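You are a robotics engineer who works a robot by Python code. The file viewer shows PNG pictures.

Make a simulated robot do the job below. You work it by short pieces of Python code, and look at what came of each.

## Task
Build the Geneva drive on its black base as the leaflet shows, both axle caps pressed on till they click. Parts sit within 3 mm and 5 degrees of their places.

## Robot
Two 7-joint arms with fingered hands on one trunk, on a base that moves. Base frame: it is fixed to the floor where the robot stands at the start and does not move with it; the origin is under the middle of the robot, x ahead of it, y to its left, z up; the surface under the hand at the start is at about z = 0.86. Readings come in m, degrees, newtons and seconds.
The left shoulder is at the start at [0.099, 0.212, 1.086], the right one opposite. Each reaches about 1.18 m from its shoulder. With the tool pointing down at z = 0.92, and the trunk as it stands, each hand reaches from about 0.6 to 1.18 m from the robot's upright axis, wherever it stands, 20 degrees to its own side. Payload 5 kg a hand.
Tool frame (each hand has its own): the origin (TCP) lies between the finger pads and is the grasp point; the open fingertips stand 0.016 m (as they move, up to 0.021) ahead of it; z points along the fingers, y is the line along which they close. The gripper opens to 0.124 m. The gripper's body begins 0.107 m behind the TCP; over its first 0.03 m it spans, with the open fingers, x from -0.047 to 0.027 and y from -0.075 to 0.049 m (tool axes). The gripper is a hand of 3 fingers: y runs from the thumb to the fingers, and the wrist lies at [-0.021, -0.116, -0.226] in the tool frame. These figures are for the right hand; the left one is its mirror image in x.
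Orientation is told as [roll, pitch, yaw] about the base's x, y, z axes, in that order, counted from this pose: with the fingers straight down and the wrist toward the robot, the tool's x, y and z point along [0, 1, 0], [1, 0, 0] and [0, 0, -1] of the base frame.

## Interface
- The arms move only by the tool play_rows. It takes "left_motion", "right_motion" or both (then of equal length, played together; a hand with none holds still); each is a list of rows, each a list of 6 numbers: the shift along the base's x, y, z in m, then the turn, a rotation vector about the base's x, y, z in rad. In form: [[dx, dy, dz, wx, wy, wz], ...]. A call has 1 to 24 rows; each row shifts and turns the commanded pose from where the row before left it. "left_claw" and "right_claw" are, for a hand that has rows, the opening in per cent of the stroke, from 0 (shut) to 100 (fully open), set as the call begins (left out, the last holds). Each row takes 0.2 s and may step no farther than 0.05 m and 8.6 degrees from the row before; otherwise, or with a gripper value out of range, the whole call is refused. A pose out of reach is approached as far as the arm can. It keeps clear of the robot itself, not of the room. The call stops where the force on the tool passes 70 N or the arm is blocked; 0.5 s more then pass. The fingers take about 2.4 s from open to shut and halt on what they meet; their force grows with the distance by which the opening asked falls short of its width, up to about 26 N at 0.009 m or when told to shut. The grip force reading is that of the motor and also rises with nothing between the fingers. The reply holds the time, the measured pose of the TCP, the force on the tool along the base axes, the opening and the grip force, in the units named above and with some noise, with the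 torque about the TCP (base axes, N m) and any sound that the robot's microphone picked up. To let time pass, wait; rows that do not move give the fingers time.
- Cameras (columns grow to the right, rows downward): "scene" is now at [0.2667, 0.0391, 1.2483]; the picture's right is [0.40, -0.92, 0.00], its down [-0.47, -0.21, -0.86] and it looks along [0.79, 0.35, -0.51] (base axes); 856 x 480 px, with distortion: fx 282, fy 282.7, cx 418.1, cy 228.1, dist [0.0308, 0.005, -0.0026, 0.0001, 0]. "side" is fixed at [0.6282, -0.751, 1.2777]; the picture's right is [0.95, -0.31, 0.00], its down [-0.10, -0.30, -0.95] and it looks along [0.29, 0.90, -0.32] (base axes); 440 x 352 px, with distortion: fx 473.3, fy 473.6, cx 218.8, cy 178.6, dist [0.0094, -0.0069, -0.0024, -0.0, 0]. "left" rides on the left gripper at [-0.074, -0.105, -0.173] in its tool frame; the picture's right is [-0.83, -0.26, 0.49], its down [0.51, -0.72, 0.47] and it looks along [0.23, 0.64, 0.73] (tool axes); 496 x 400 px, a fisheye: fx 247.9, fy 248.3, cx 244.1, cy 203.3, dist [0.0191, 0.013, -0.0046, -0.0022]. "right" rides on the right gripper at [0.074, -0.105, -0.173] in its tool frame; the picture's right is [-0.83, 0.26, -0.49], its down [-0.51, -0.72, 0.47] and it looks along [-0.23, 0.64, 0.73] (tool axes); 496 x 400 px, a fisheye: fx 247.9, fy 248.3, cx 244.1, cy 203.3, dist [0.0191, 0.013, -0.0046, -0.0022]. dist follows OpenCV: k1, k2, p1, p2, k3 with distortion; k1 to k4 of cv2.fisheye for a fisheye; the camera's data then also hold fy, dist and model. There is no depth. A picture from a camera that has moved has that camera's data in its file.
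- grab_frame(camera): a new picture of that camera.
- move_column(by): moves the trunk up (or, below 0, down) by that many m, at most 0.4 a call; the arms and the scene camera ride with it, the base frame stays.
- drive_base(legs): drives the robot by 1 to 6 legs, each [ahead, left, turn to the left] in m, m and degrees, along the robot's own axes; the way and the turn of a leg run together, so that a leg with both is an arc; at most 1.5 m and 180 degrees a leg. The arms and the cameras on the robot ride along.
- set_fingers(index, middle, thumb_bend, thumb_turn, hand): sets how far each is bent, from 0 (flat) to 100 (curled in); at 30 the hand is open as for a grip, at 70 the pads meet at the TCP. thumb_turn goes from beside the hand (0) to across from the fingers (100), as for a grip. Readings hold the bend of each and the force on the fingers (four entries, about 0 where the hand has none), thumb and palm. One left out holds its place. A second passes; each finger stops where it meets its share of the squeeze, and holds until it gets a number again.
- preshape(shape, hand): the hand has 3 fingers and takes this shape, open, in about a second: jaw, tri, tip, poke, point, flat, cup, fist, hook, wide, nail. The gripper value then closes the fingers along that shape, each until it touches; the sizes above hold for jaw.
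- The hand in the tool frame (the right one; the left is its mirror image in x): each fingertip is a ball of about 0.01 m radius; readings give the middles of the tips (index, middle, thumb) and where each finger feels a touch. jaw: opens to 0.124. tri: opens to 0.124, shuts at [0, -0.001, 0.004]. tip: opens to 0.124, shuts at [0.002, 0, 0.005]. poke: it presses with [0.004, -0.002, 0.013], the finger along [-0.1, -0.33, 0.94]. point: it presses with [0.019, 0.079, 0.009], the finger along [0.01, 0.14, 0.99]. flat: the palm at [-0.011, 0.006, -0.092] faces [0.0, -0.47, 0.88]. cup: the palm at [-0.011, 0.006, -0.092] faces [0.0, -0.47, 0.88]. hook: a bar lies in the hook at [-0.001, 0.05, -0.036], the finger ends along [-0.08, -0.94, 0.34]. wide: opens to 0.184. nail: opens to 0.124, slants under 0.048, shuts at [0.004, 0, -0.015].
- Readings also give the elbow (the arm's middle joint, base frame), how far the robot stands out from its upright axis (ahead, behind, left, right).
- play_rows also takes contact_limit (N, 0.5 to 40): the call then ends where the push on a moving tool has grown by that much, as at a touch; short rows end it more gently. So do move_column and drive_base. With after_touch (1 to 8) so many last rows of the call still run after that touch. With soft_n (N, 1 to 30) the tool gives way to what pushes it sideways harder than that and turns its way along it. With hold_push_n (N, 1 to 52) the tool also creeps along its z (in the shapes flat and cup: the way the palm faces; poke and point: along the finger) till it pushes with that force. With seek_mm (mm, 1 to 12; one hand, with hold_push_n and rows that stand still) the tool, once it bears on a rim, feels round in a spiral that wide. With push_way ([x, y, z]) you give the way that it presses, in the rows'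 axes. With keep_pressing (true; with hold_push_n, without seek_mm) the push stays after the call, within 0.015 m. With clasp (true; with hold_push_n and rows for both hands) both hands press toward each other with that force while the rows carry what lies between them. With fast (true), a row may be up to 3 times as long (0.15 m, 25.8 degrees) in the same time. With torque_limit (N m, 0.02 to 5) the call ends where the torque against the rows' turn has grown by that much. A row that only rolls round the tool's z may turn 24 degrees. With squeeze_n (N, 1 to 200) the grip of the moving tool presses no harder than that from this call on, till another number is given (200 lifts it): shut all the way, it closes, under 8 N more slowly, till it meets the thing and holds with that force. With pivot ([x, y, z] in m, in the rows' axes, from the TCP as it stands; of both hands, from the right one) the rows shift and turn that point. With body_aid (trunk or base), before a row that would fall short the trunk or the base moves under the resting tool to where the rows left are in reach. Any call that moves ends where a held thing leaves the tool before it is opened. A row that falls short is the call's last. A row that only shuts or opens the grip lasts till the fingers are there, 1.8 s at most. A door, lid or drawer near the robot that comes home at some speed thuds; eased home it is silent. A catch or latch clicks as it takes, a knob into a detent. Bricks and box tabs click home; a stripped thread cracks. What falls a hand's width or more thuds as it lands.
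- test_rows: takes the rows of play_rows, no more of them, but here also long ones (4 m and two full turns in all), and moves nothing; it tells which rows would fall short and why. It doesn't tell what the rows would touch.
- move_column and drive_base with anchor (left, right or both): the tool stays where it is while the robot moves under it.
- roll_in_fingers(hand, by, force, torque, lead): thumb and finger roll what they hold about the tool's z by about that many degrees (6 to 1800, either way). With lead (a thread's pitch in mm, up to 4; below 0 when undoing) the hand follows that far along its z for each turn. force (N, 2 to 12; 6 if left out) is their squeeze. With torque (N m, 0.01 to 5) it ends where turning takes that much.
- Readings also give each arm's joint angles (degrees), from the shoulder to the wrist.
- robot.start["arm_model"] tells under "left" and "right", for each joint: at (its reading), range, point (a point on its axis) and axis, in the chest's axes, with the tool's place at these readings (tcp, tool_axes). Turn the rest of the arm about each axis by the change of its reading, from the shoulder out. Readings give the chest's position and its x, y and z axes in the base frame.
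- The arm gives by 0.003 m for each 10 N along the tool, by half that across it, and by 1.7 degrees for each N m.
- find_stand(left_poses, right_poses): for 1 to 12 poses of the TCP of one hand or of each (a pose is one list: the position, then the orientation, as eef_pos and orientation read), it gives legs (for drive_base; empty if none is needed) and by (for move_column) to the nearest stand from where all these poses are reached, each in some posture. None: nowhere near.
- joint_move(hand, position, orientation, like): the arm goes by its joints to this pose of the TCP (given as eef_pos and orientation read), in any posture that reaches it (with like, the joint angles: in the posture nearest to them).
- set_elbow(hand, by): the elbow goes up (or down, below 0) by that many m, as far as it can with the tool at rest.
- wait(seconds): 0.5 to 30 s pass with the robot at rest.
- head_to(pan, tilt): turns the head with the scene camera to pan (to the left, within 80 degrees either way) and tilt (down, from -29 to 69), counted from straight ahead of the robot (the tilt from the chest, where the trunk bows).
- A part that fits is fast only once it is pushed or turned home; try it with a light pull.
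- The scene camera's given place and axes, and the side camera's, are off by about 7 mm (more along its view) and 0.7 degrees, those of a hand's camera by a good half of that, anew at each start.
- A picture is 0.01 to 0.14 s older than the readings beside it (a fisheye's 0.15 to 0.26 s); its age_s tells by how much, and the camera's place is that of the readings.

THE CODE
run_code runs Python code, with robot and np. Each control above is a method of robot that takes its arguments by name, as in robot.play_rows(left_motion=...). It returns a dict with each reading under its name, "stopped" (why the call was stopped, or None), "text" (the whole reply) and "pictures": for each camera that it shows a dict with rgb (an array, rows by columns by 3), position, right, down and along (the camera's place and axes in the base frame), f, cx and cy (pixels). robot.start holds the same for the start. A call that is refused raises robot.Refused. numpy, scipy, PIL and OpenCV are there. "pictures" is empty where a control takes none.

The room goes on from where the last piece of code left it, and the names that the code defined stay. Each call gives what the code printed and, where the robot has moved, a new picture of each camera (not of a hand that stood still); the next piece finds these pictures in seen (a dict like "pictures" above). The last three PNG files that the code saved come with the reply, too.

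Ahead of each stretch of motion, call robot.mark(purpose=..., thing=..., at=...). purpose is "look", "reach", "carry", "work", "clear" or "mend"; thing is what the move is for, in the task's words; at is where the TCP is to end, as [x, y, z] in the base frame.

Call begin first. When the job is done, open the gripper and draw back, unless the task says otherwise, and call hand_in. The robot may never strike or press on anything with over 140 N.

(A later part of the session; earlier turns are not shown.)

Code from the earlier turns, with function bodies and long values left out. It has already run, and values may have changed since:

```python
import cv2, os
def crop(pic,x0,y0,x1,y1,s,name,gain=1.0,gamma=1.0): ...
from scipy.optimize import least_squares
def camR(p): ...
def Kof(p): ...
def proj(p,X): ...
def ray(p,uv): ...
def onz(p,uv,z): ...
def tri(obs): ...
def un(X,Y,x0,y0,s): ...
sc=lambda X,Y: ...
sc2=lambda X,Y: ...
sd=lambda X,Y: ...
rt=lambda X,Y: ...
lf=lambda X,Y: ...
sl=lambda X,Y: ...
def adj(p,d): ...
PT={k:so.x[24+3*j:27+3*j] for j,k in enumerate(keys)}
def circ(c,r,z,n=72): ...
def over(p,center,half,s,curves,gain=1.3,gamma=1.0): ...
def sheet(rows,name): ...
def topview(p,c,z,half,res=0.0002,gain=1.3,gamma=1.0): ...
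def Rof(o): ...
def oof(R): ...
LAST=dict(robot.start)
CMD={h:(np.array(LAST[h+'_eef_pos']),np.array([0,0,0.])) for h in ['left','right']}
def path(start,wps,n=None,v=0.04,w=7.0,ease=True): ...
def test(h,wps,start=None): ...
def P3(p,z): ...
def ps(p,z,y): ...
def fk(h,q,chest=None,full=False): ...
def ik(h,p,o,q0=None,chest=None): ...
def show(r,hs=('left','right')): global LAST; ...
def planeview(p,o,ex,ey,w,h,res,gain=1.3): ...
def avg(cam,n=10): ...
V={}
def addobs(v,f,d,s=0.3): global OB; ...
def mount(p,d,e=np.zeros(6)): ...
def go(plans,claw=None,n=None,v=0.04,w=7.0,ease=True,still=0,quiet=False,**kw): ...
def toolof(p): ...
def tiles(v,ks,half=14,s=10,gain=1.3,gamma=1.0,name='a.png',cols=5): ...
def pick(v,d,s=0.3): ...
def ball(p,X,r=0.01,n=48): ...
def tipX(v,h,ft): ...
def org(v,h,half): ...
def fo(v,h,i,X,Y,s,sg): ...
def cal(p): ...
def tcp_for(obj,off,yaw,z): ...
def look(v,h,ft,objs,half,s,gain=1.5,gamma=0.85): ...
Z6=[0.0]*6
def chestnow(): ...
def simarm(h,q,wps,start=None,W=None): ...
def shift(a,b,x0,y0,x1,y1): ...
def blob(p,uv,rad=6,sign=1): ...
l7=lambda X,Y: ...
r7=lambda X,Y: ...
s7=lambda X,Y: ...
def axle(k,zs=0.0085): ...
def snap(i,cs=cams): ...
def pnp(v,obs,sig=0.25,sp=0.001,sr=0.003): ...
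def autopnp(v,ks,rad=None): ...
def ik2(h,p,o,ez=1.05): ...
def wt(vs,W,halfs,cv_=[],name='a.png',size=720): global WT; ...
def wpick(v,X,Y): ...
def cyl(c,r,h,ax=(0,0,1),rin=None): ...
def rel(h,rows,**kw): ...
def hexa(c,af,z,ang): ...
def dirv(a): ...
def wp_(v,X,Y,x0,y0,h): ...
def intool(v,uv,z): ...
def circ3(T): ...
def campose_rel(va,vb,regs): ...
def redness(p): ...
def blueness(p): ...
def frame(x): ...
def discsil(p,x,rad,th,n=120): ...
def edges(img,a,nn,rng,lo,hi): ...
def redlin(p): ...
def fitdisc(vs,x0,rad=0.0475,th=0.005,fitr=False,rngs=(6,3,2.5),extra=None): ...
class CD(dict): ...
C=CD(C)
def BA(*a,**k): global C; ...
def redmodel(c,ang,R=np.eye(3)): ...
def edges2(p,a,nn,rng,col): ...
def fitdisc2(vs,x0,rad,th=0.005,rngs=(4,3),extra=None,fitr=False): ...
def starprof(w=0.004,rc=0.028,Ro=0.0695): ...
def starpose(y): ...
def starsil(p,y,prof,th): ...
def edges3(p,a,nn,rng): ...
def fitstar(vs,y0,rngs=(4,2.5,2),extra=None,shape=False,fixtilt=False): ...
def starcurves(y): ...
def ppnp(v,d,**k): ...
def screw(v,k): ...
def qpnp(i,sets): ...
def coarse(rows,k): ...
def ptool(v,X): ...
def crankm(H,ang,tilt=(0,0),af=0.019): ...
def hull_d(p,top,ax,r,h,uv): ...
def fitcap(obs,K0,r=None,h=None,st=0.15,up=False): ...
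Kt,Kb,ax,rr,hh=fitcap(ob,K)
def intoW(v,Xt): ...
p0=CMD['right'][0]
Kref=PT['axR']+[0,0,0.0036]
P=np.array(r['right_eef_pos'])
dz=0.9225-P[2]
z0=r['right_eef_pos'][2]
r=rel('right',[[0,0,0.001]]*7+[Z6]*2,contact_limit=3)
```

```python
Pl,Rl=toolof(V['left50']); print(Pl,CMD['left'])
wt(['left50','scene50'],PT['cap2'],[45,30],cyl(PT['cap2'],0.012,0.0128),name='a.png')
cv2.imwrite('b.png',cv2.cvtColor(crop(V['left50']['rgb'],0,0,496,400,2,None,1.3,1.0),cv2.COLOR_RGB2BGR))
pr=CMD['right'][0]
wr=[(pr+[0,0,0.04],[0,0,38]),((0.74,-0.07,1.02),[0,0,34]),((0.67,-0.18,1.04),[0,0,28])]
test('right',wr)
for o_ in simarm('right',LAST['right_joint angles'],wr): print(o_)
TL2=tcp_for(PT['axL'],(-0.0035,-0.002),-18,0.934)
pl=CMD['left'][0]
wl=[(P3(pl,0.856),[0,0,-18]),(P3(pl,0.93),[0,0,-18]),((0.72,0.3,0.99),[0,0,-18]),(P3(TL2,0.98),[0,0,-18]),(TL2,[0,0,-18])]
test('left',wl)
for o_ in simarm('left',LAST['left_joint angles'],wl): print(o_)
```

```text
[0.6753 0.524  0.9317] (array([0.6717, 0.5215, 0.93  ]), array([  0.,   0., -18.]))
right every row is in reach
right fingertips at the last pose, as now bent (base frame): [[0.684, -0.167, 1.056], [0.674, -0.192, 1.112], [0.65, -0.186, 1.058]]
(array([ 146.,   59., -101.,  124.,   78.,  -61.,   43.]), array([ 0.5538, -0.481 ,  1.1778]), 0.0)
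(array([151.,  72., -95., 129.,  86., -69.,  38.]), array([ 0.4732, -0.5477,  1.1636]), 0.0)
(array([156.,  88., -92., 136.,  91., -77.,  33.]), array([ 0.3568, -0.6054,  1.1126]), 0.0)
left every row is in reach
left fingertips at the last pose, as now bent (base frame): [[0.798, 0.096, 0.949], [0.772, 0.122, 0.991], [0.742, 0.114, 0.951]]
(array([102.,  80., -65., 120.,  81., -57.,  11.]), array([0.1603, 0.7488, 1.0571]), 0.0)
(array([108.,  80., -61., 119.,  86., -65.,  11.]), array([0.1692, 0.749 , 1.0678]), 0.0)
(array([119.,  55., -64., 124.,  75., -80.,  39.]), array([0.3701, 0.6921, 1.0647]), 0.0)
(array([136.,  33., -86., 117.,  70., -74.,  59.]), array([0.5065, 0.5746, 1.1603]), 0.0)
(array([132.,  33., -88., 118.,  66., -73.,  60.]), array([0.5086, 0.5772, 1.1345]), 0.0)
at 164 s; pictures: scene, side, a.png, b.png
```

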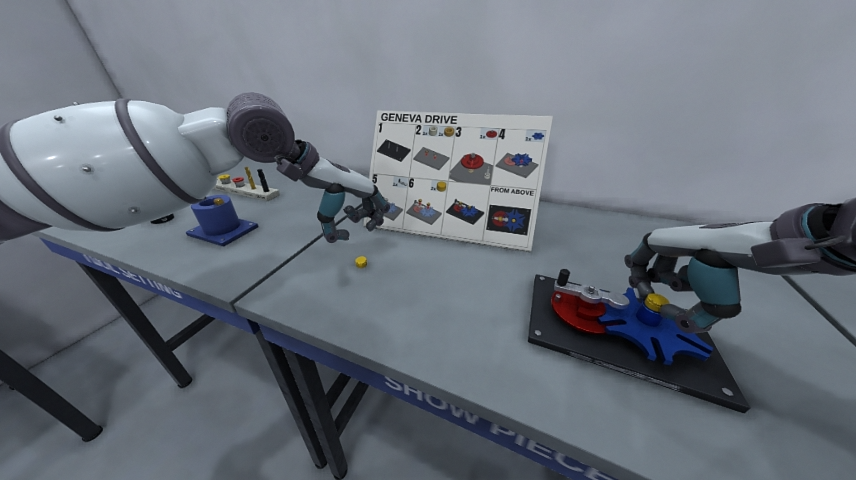

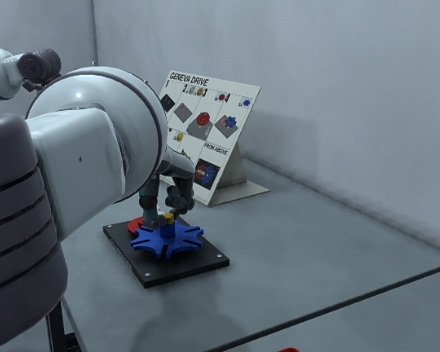

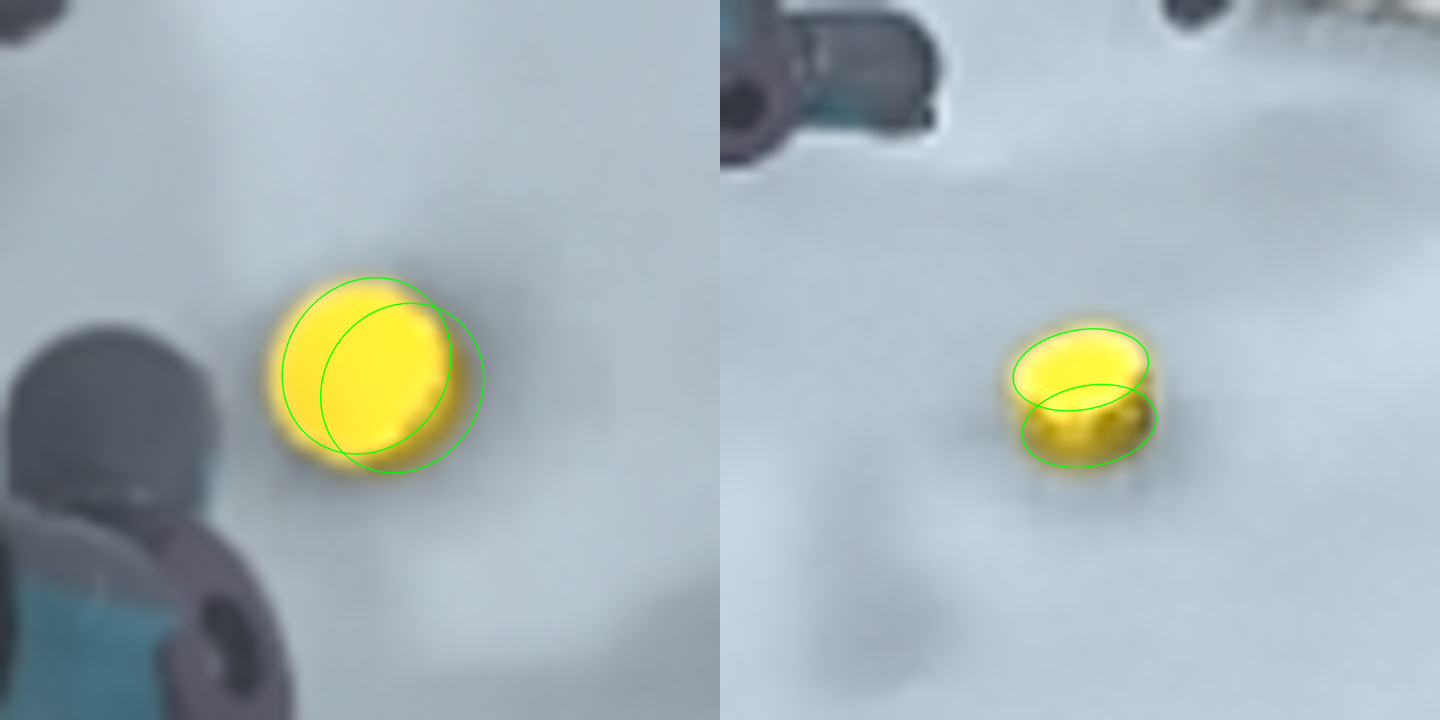

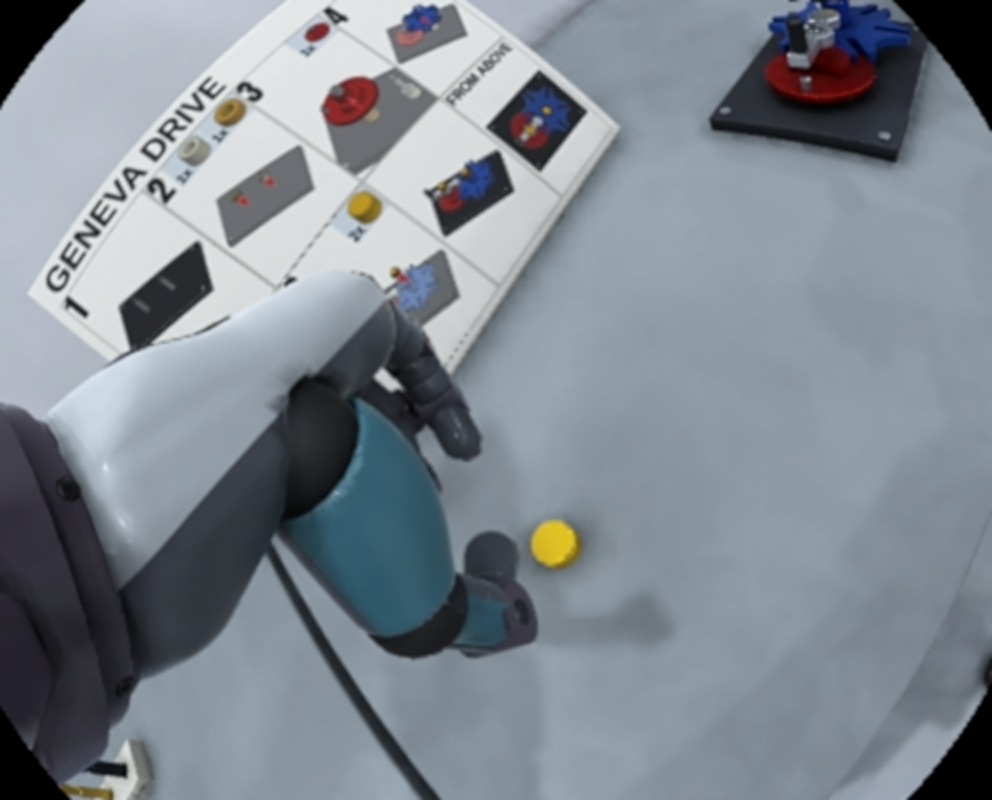

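```python
print(intool('left50',wpick('left50',355,366),0.873))
robot.mark(purpose='clear',thing='yellow axle cap',at=[0.67,-0.18,1.04])
rows=[Z6,Z6]+path(CMD['right'],wr,14,0.04,7,True)
r=rel('right',[np.array(x,float) for x in rows],right_claw=40); CMD['right']=(np.array(wr[-1][0]),np.array(wr[-1][1],float))
robot.mark(purpose='reach',thing='yellow axle cap',at=[pl[0],pl[1],0.856])
r=go({'left':[(P3(pl,0.876),[0,0,-18])]},n=9,still=3)
snap(51)
wt(['left51','scene51','side51'],PT['cap2'],[45,30,30],cyl(PT['cap2'],0.012,0.0128),name='a.png')
```

```text
[-0.0058 -0.0017  0.0587]
t 168.6 stopped None
  right_eef_pos: [0.6705, -0.178, 1.0399]
  right_orientation: [0.3, 0.0, 27.6]
  right_ft_force: [0.7, 0.2, -0.4]
  right_ft_torque: [-0.02, -0.02, 0.03]
  right_gripper_width: 0.0496
  right_grip_force: 0.0
  right_shape: nail
  right_bend: [63.0, 93.0, 44.0, 100.0]
  right_finger forces: [0.1, 0.0, 0.0, 0.1, 0.0, 0.1]
  right_fingertips: [[0.0031, 0.0354, -0.0144], [-0.0129, -0.0036, -0.0571], [0.0036, -0.0353, -0.0144]]
  right_joint angles: [153.0, 88.1, -88.3, 136.2, 91.5, -77.7, 34.0]
  right_elbow: [0.3594, -0.6054, 1.1125]
  right joints allow a turn about the tool's z of: [80.0, -170.0]
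t 171.1 stopped None
  left_eef_pos: [0.6752, 0.5227, 0.8772]
  left_orientation: [0.0, 0.1, -17.7]
  left_ft_force: [0.2, -1.1, 0.2]
  left_mean force: [0.13, 0.0, -0.12]
  left_ft_torque: [0.01, -0.01, -0.01]
  left_gripper_width: 0.0381
  left_grip_force: 0.1
  left_shape: nail
  left_bend: [69.0, 93.0, 50.0, 100.0]
  left_finger forces: [0.0, 0.0, 0.0, 0.1, 0.0, 0.0]
  left_fingertips: [[-0.0032, 0.0295, -0.0137], [0.0127, -0.0039, -0.0566], [-0.0033, -0.0302, -0.0158]]
  left_joint angles: [103.2, 79.8, -62.5, 119.2, 82.0, -59.9, 11.3]
  left_elbow: [0.1675, 0.7519, 1.0548]
  left joints allow a turn about the tool's z of: [190.0, -150.0]
at 171 s; pictures: scene, right, left, side, a.png
```

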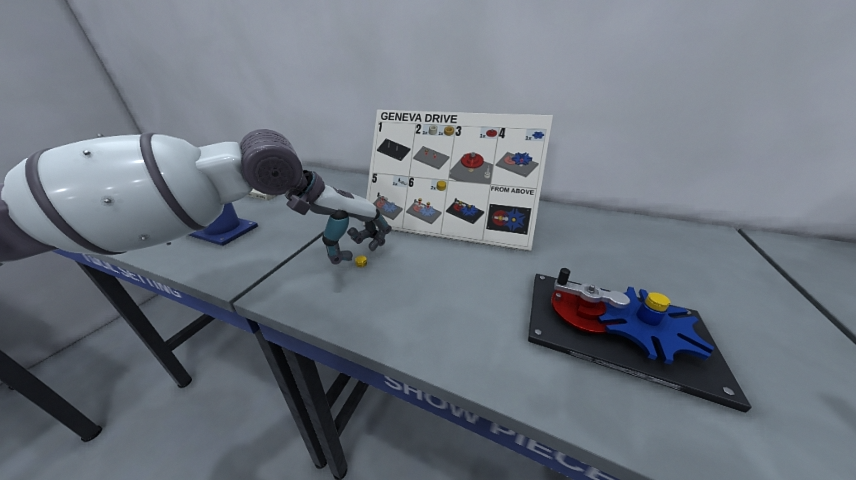

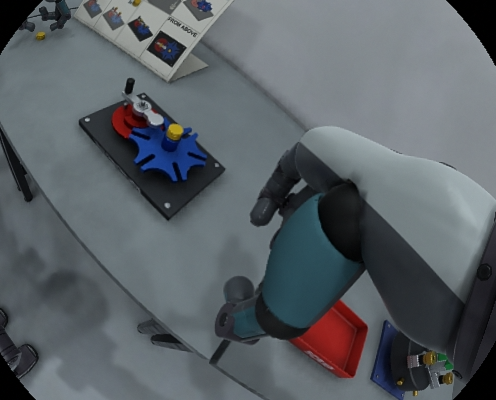

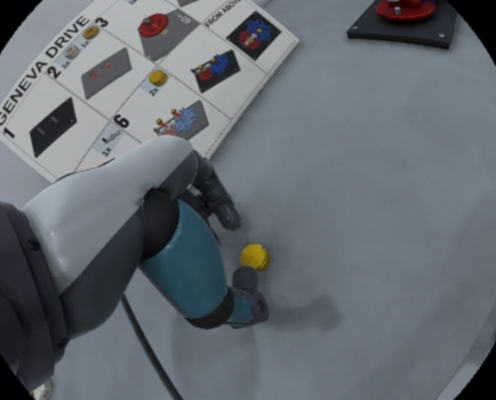

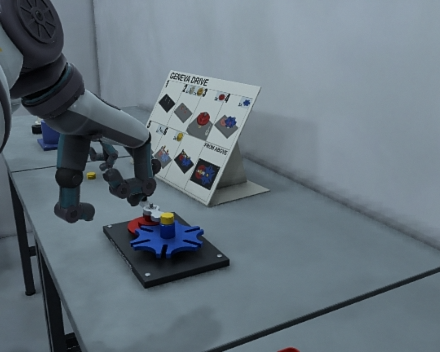

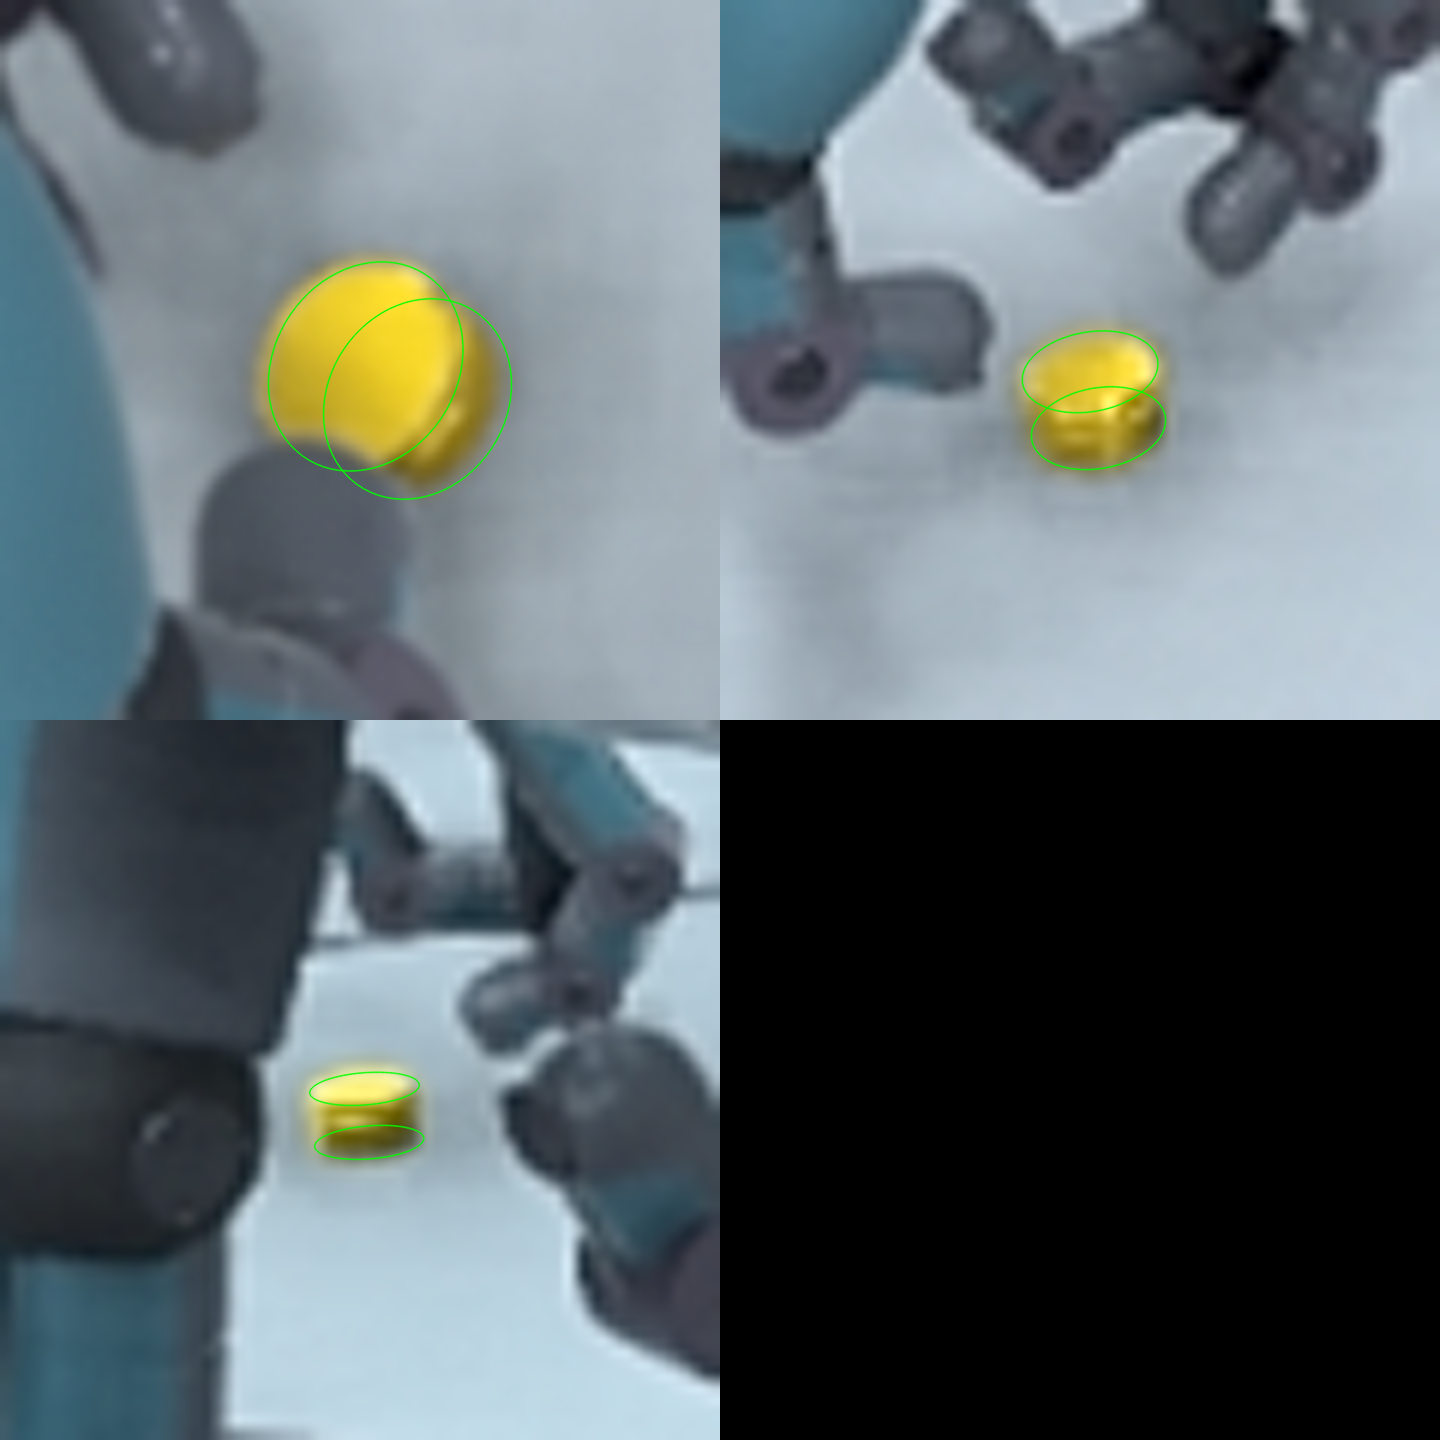

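```python
pk={'left51':[(258,375),(268,325),(295,285),(335,262),(380,255),(425,270),(465,310),(490,355),(492,410),(470,455),(435,483),(265,420)]}
ob={v:[wpick(v,*u) for u in us] for v,us in pk.items()}
def fitxy(v,uv,K0,z):
    f=lambda x:hull_d(C[v],np.r_[x,z],np.array([0,0,1.]),0.012,0.0128,uv)
    s=least_squares(f,K0[:2],x_scale=1e-3,jac=lambda x:np.array([(f(x+e)-f(x-e))/2e-4 for e in np.eye(2)*1e-4]).T); print(np.round(s.fun,1)); return np.r_[s.x,z]
K2=fitxy('left51',ob['left51'],PT['cap2'],0.873); print(K2,ptool('left51',K2),toolof(V['left51'])[0])
Pl,Rl=toolof(V['left51']); tips=[Pl+Rl@np.array(t) for t in LAST['left_fingertips']]
wt(['left51','scene51'],PT['cap2']+[0,0,0.01],[45,40],cyl(K2,0.012,0.0128)+[ball(C['left51'],tips[0]),ball(C['left51'],tips[2])],name='a.png')
print(Rl.T@(PT['cap2']-Pl))
```

```text
[-0.2  0.   0.2 -0.   0.1  0.7 -0.3 -0.6 -0.1  0.3  0.3  0.1]
[0.6728 0.5187 0.873 ] [-0.0049 -0.0011  0.0054] [0.6754 0.523  0.8784]
[-0.0061 -0.0027  0.0052]
at 171 s; pictures: a.png
```

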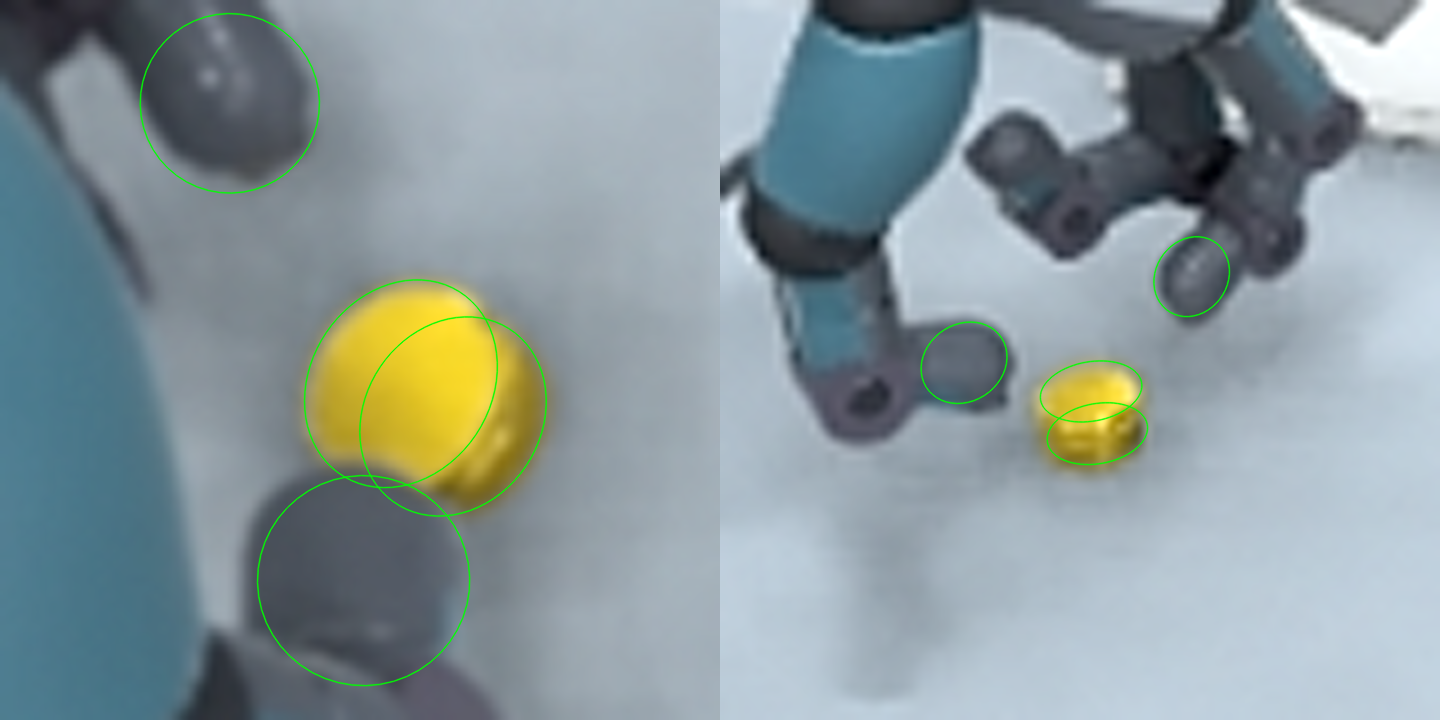

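```python
p0=CMD['left'][0]; T1=p0+[-0.0023,-0.0018,-0.0185]
r=go({'left':[(P3(T1,p0[2]-0.005),[0,0,-18]),(T1,[0,0,-18])]},n=6,still=2,contact_limit=4)
snap(52)
Pl,Rl=toolof(V['left52']); tips=[Pl+Rl@np.array(t) for t in LAST['left_fingertips']]
wt(['left52','scene52','side52'],PT['cap2'],[45,40,30],cyl(PT['cap2'],0.012,0.0128)+[ball(C['left52'],tips[0]),ball(C['left52'],tips[2])],name='a.png')
print(Pl,Rl.T@(PT['cap2']-Pl))
```

```text
t 172.9 stopped None
  left_eef_pos: [0.6725, 0.5192, 0.8584]
  left_orientation: [0.0, 0.1, -17.7]
  left_ft_force: [0.3, 0.1, 0.2]
  left_mean force: [0.04, 0.27, -0.14]
  left_ft_torque: [-0.04, 0.0, 0.01]
  left_gripper_width: 0.0381
  left_grip_force: 0.0
  left_shape: nail
  left_bend: [69.0, 93.0, 50.0, 100.0]
  left_finger forces: [0.1, 0.0, 0.1, 0.0, 0.0, 0.0]
  left_fingertips: [[-0.0032, 0.0295, -0.0137], [0.0127, -0.0039, -0.0566], [-0.0033, -0.0302, -0.0158]]
  left_joint angles: [101.5, 80.0, -63.1, 119.8, 80.4, -58.0, 11.9]
  left_elbow: [0.1636, 0.7475, 1.0521]
  left joints allow a turn about the tool's z of: [190.0, -150.0]
[0.6727 0.5201 0.8569] [-0.0025 -0.001  -0.0162]
at 173 s; pictures: scene, left, side, a.png
```

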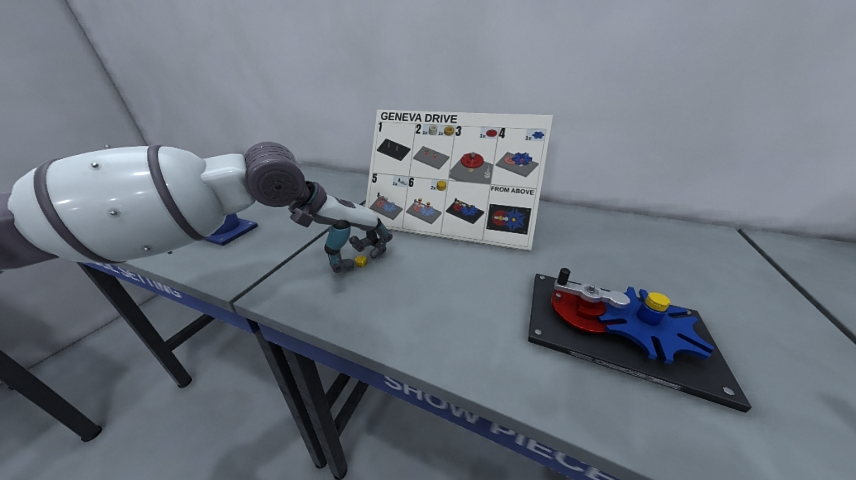

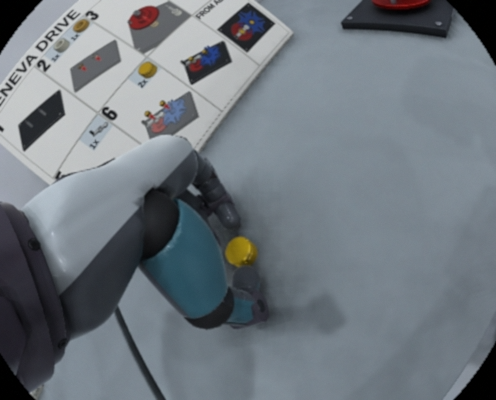

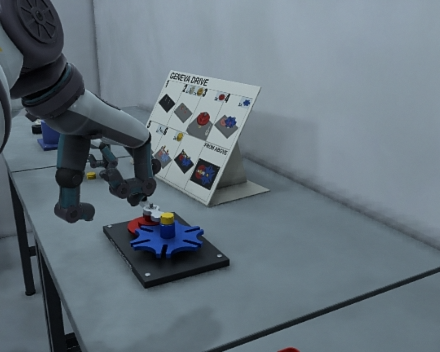

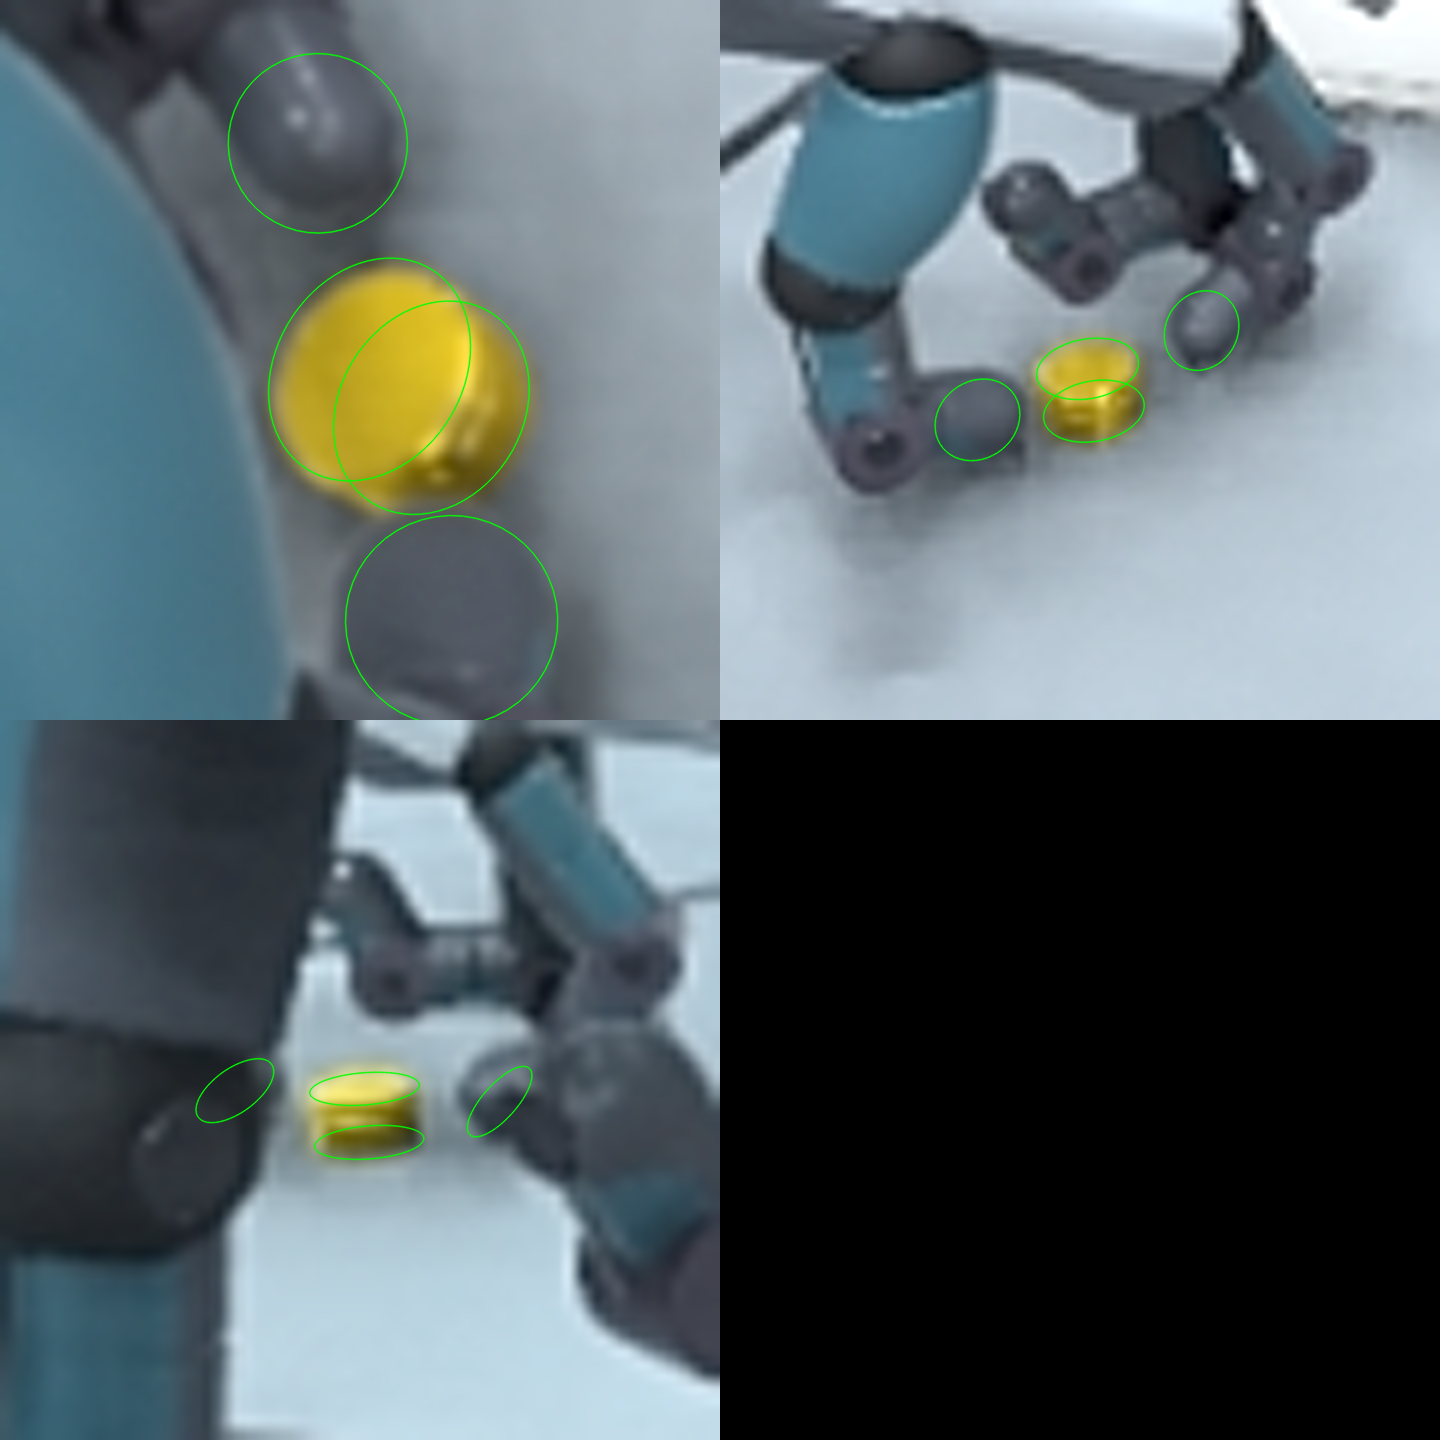

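```python
r=rel('left',[[0,0,-0.001],Z6,Z6,Z6,Z6],hold_push_n=3)
r=rel('left',[Z6]*7,left_claw=0,squeeze_n=10,hold_push_n=3)
snap(53)
ok=0.014<r['left_gripper_width']<0.024
if ok:
    robot.mark(purpose='carry',thing='yellow axle cap',at=[TL2[0],TL2[1],0.922])
    r=rel('left',[[0,0,0.004],[0,0,0.008],[0,0,0.008],[0,0,0.005],Z6])
    snap(54)
    cs=[crop(V['left%d'%i]['rgb'],215,224,265,274,14,None,1.6,0.9) for i in (52,53,54)]
    sheet([cs[:2],cs[2:]],'a.png')
```

```text
t 174.1 stopped None
  left_eef_pos: [0.6739, 0.5203, 0.8549]
  left_orientation: [0.2, 0.0, -17.7]
  left_ft_force: [1.5, 0.5, 2.4]
  left_mean force: [0.32, -0.01, 1.72]
  left_ft_torque: [-0.1, -0.07, 0.02]
  left_gripper_width: 0.0383
  left_grip_force: 0.0
  left_shape: nail
  left_bend: [69.0, 93.0, 50.0, 100.0]
  left_finger forces: [3.0, 0.0, 0.1, 0.0, 0.0, 0.1]
  left_fingertips: [[-0.0039, 0.0286, -0.0139], [0.0127, -0.0039, -0.0566], [-0.0033, -0.0302, -0.0158]]
  left_touch: [[-0.0094, 0.0245, -0.0049], -, -]
  left_joint angles: [101.1, 80.0, -63.2, 119.8, 80.1, -57.5, 11.9]
  left_elbow: [0.1649, 0.7466, 1.0541]
  left joints allow a turn about the tool's z of: [190.0, -150.0]
t 176.7 stopped None
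  left_eef_pos: [0.6739, 0.5202, 0.8554]
  left_orientation: [0.2, 0.1, -17.7]
  left_ft_force: [0.9, 0.4, 2.4]
  left_mean force: [0.37, 0.36, 2.49]
  left_ft_torque: [0.0, 0.02, 0.0]
  left_gripper_width: 0.0172
  left_grip_force: 9.6
  left_shape: nail
  left_bend: [73.0, 100.0, 50.0, 100.0]
  left_finger forces: [10.1, 0.0, 0.0, 0.0, 9.2, 0.0]
  left_fingertips: [[-0.0053, 0.017, -0.0154], [0.012, -0.0043, -0.0711], [-0.0035, -0.0224, -0.0159]]
  left_touch: [[-0.0049, 0.0107, -0.0125], -, [-0.0013, -0.0142, -0.016]]
  left_joint angles: [101.1, 80.0, -63.2, 119.7, 80.1, -57.5, 11.9]
  left_elbow: [0.1649, 0.7466, 1.0541]
  left joints allow a turn about the tool's z of: [190.0, -150.0]
t 177.9 stopped None
  left_eef_pos: [0.6714, 0.5218, 0.8788]
  left_orientation: [0.3, 0.1, -17.7]
  left_ft_force: [-0.4, 0.3, -0.1]
  left_ft_torque: [-0.03, 0.0, 0.0]
  left_gripper_width: 0.0172
  left_grip_force: 9.7
  left_shape: nail
  left_bend: [73.0, 100.0, 50.0, 100.0]
  left_finger forces: [8.4, 0.0, 0.0, 0.1, 8.4, 0.0]
  left_fingertips: [[-0.0053, 0.017, -0.0154], [0.012, -0.0043, -0.0711], [-0.0035, -0.0224, -0.0159]]
  left_touch: [[-0.0039, 0.0107, -0.0131], -, [-0.0026, -0.0142, -0.0157]]
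  left_joint angles: [102.4, 80.0, -61.5, 119.8, 82.0, -60.1, 11.5]
  left_elbow: [0.1612, 0.749, 1.0537]
  left joints allow a turn about the tool's z of: [190.0, -150.0]
at 178 s; pictures: scene, left, side, a.png
```

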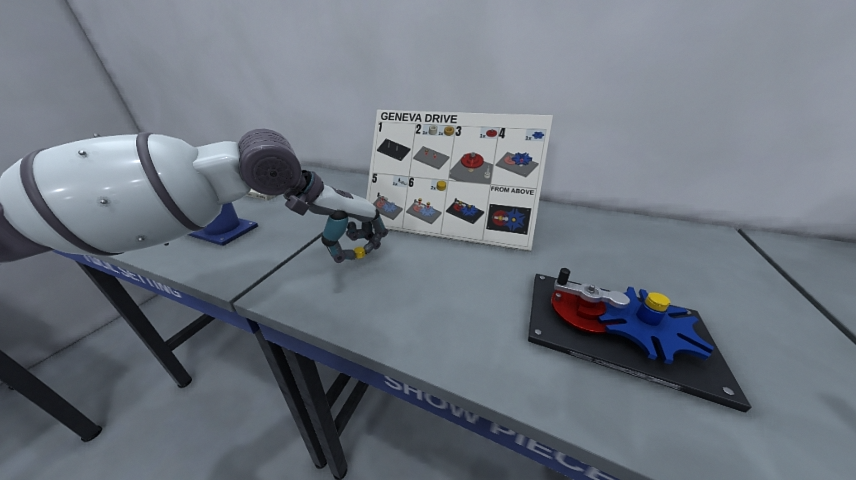

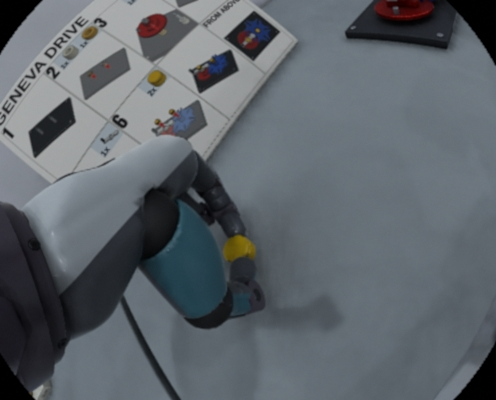

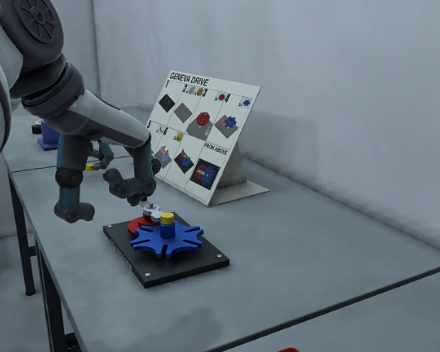

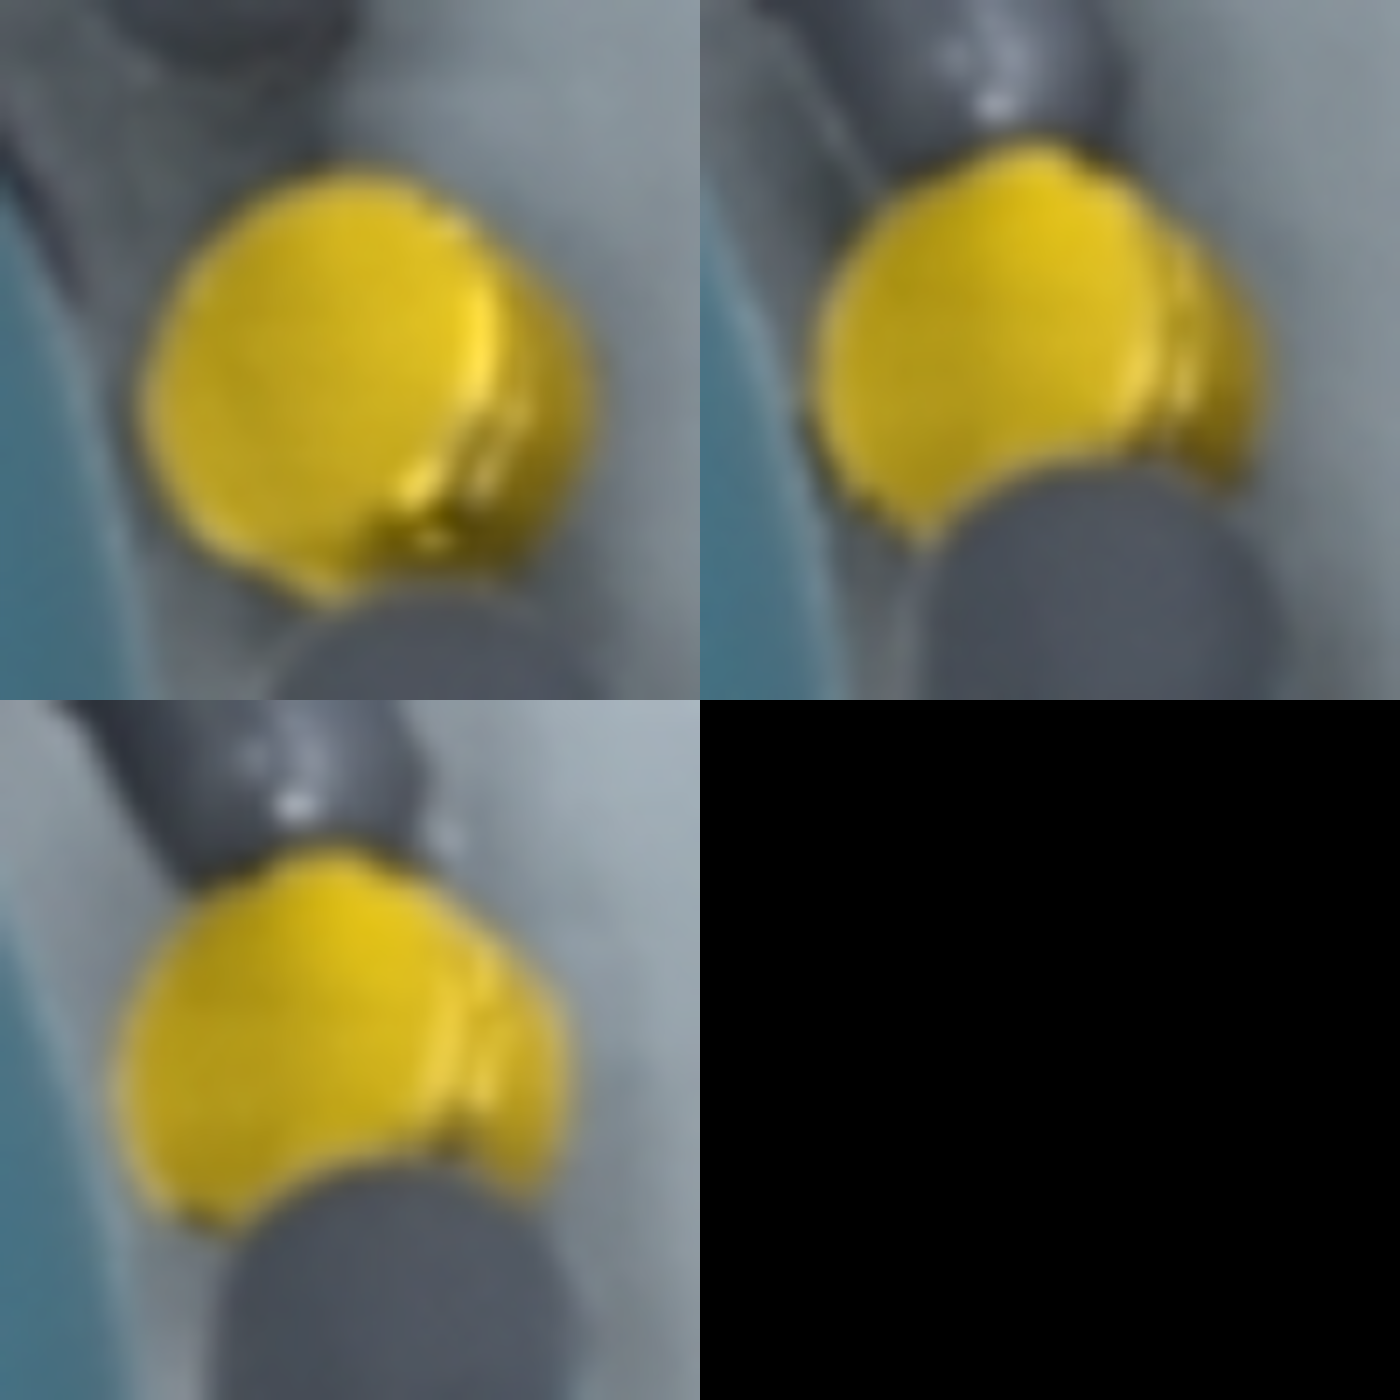

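```python
def grid_tool(v,h):
    P,R=toolof(V[v]); return P,R
P,R=toolof(V['right48']); Wc=P+R@np.array([-0.005,-0.02,-0.025])
def box(P,R,lo,hi):
    lo=np.array(lo);hi=np.array(hi); c=lambda i,j,k:P+R@np.array([(lo,hi)[i][0],(lo,hi)[j][1],(lo,hi)[k][2]])
    return [np.array([c(0,0,k),c(1,0,k),c(1,1,k),c(0,1,k),c(0,0,k)]) for k in (0,1)]+[np.array([c(i,j,0),c(i,j,1)]) for i in (0,1) for j in (0,1)]
wt(['right48','scene48','side48'],Wc,[72,60,45],[],name='a.png')
```

```text
at 178 s; pictures: a.png
```

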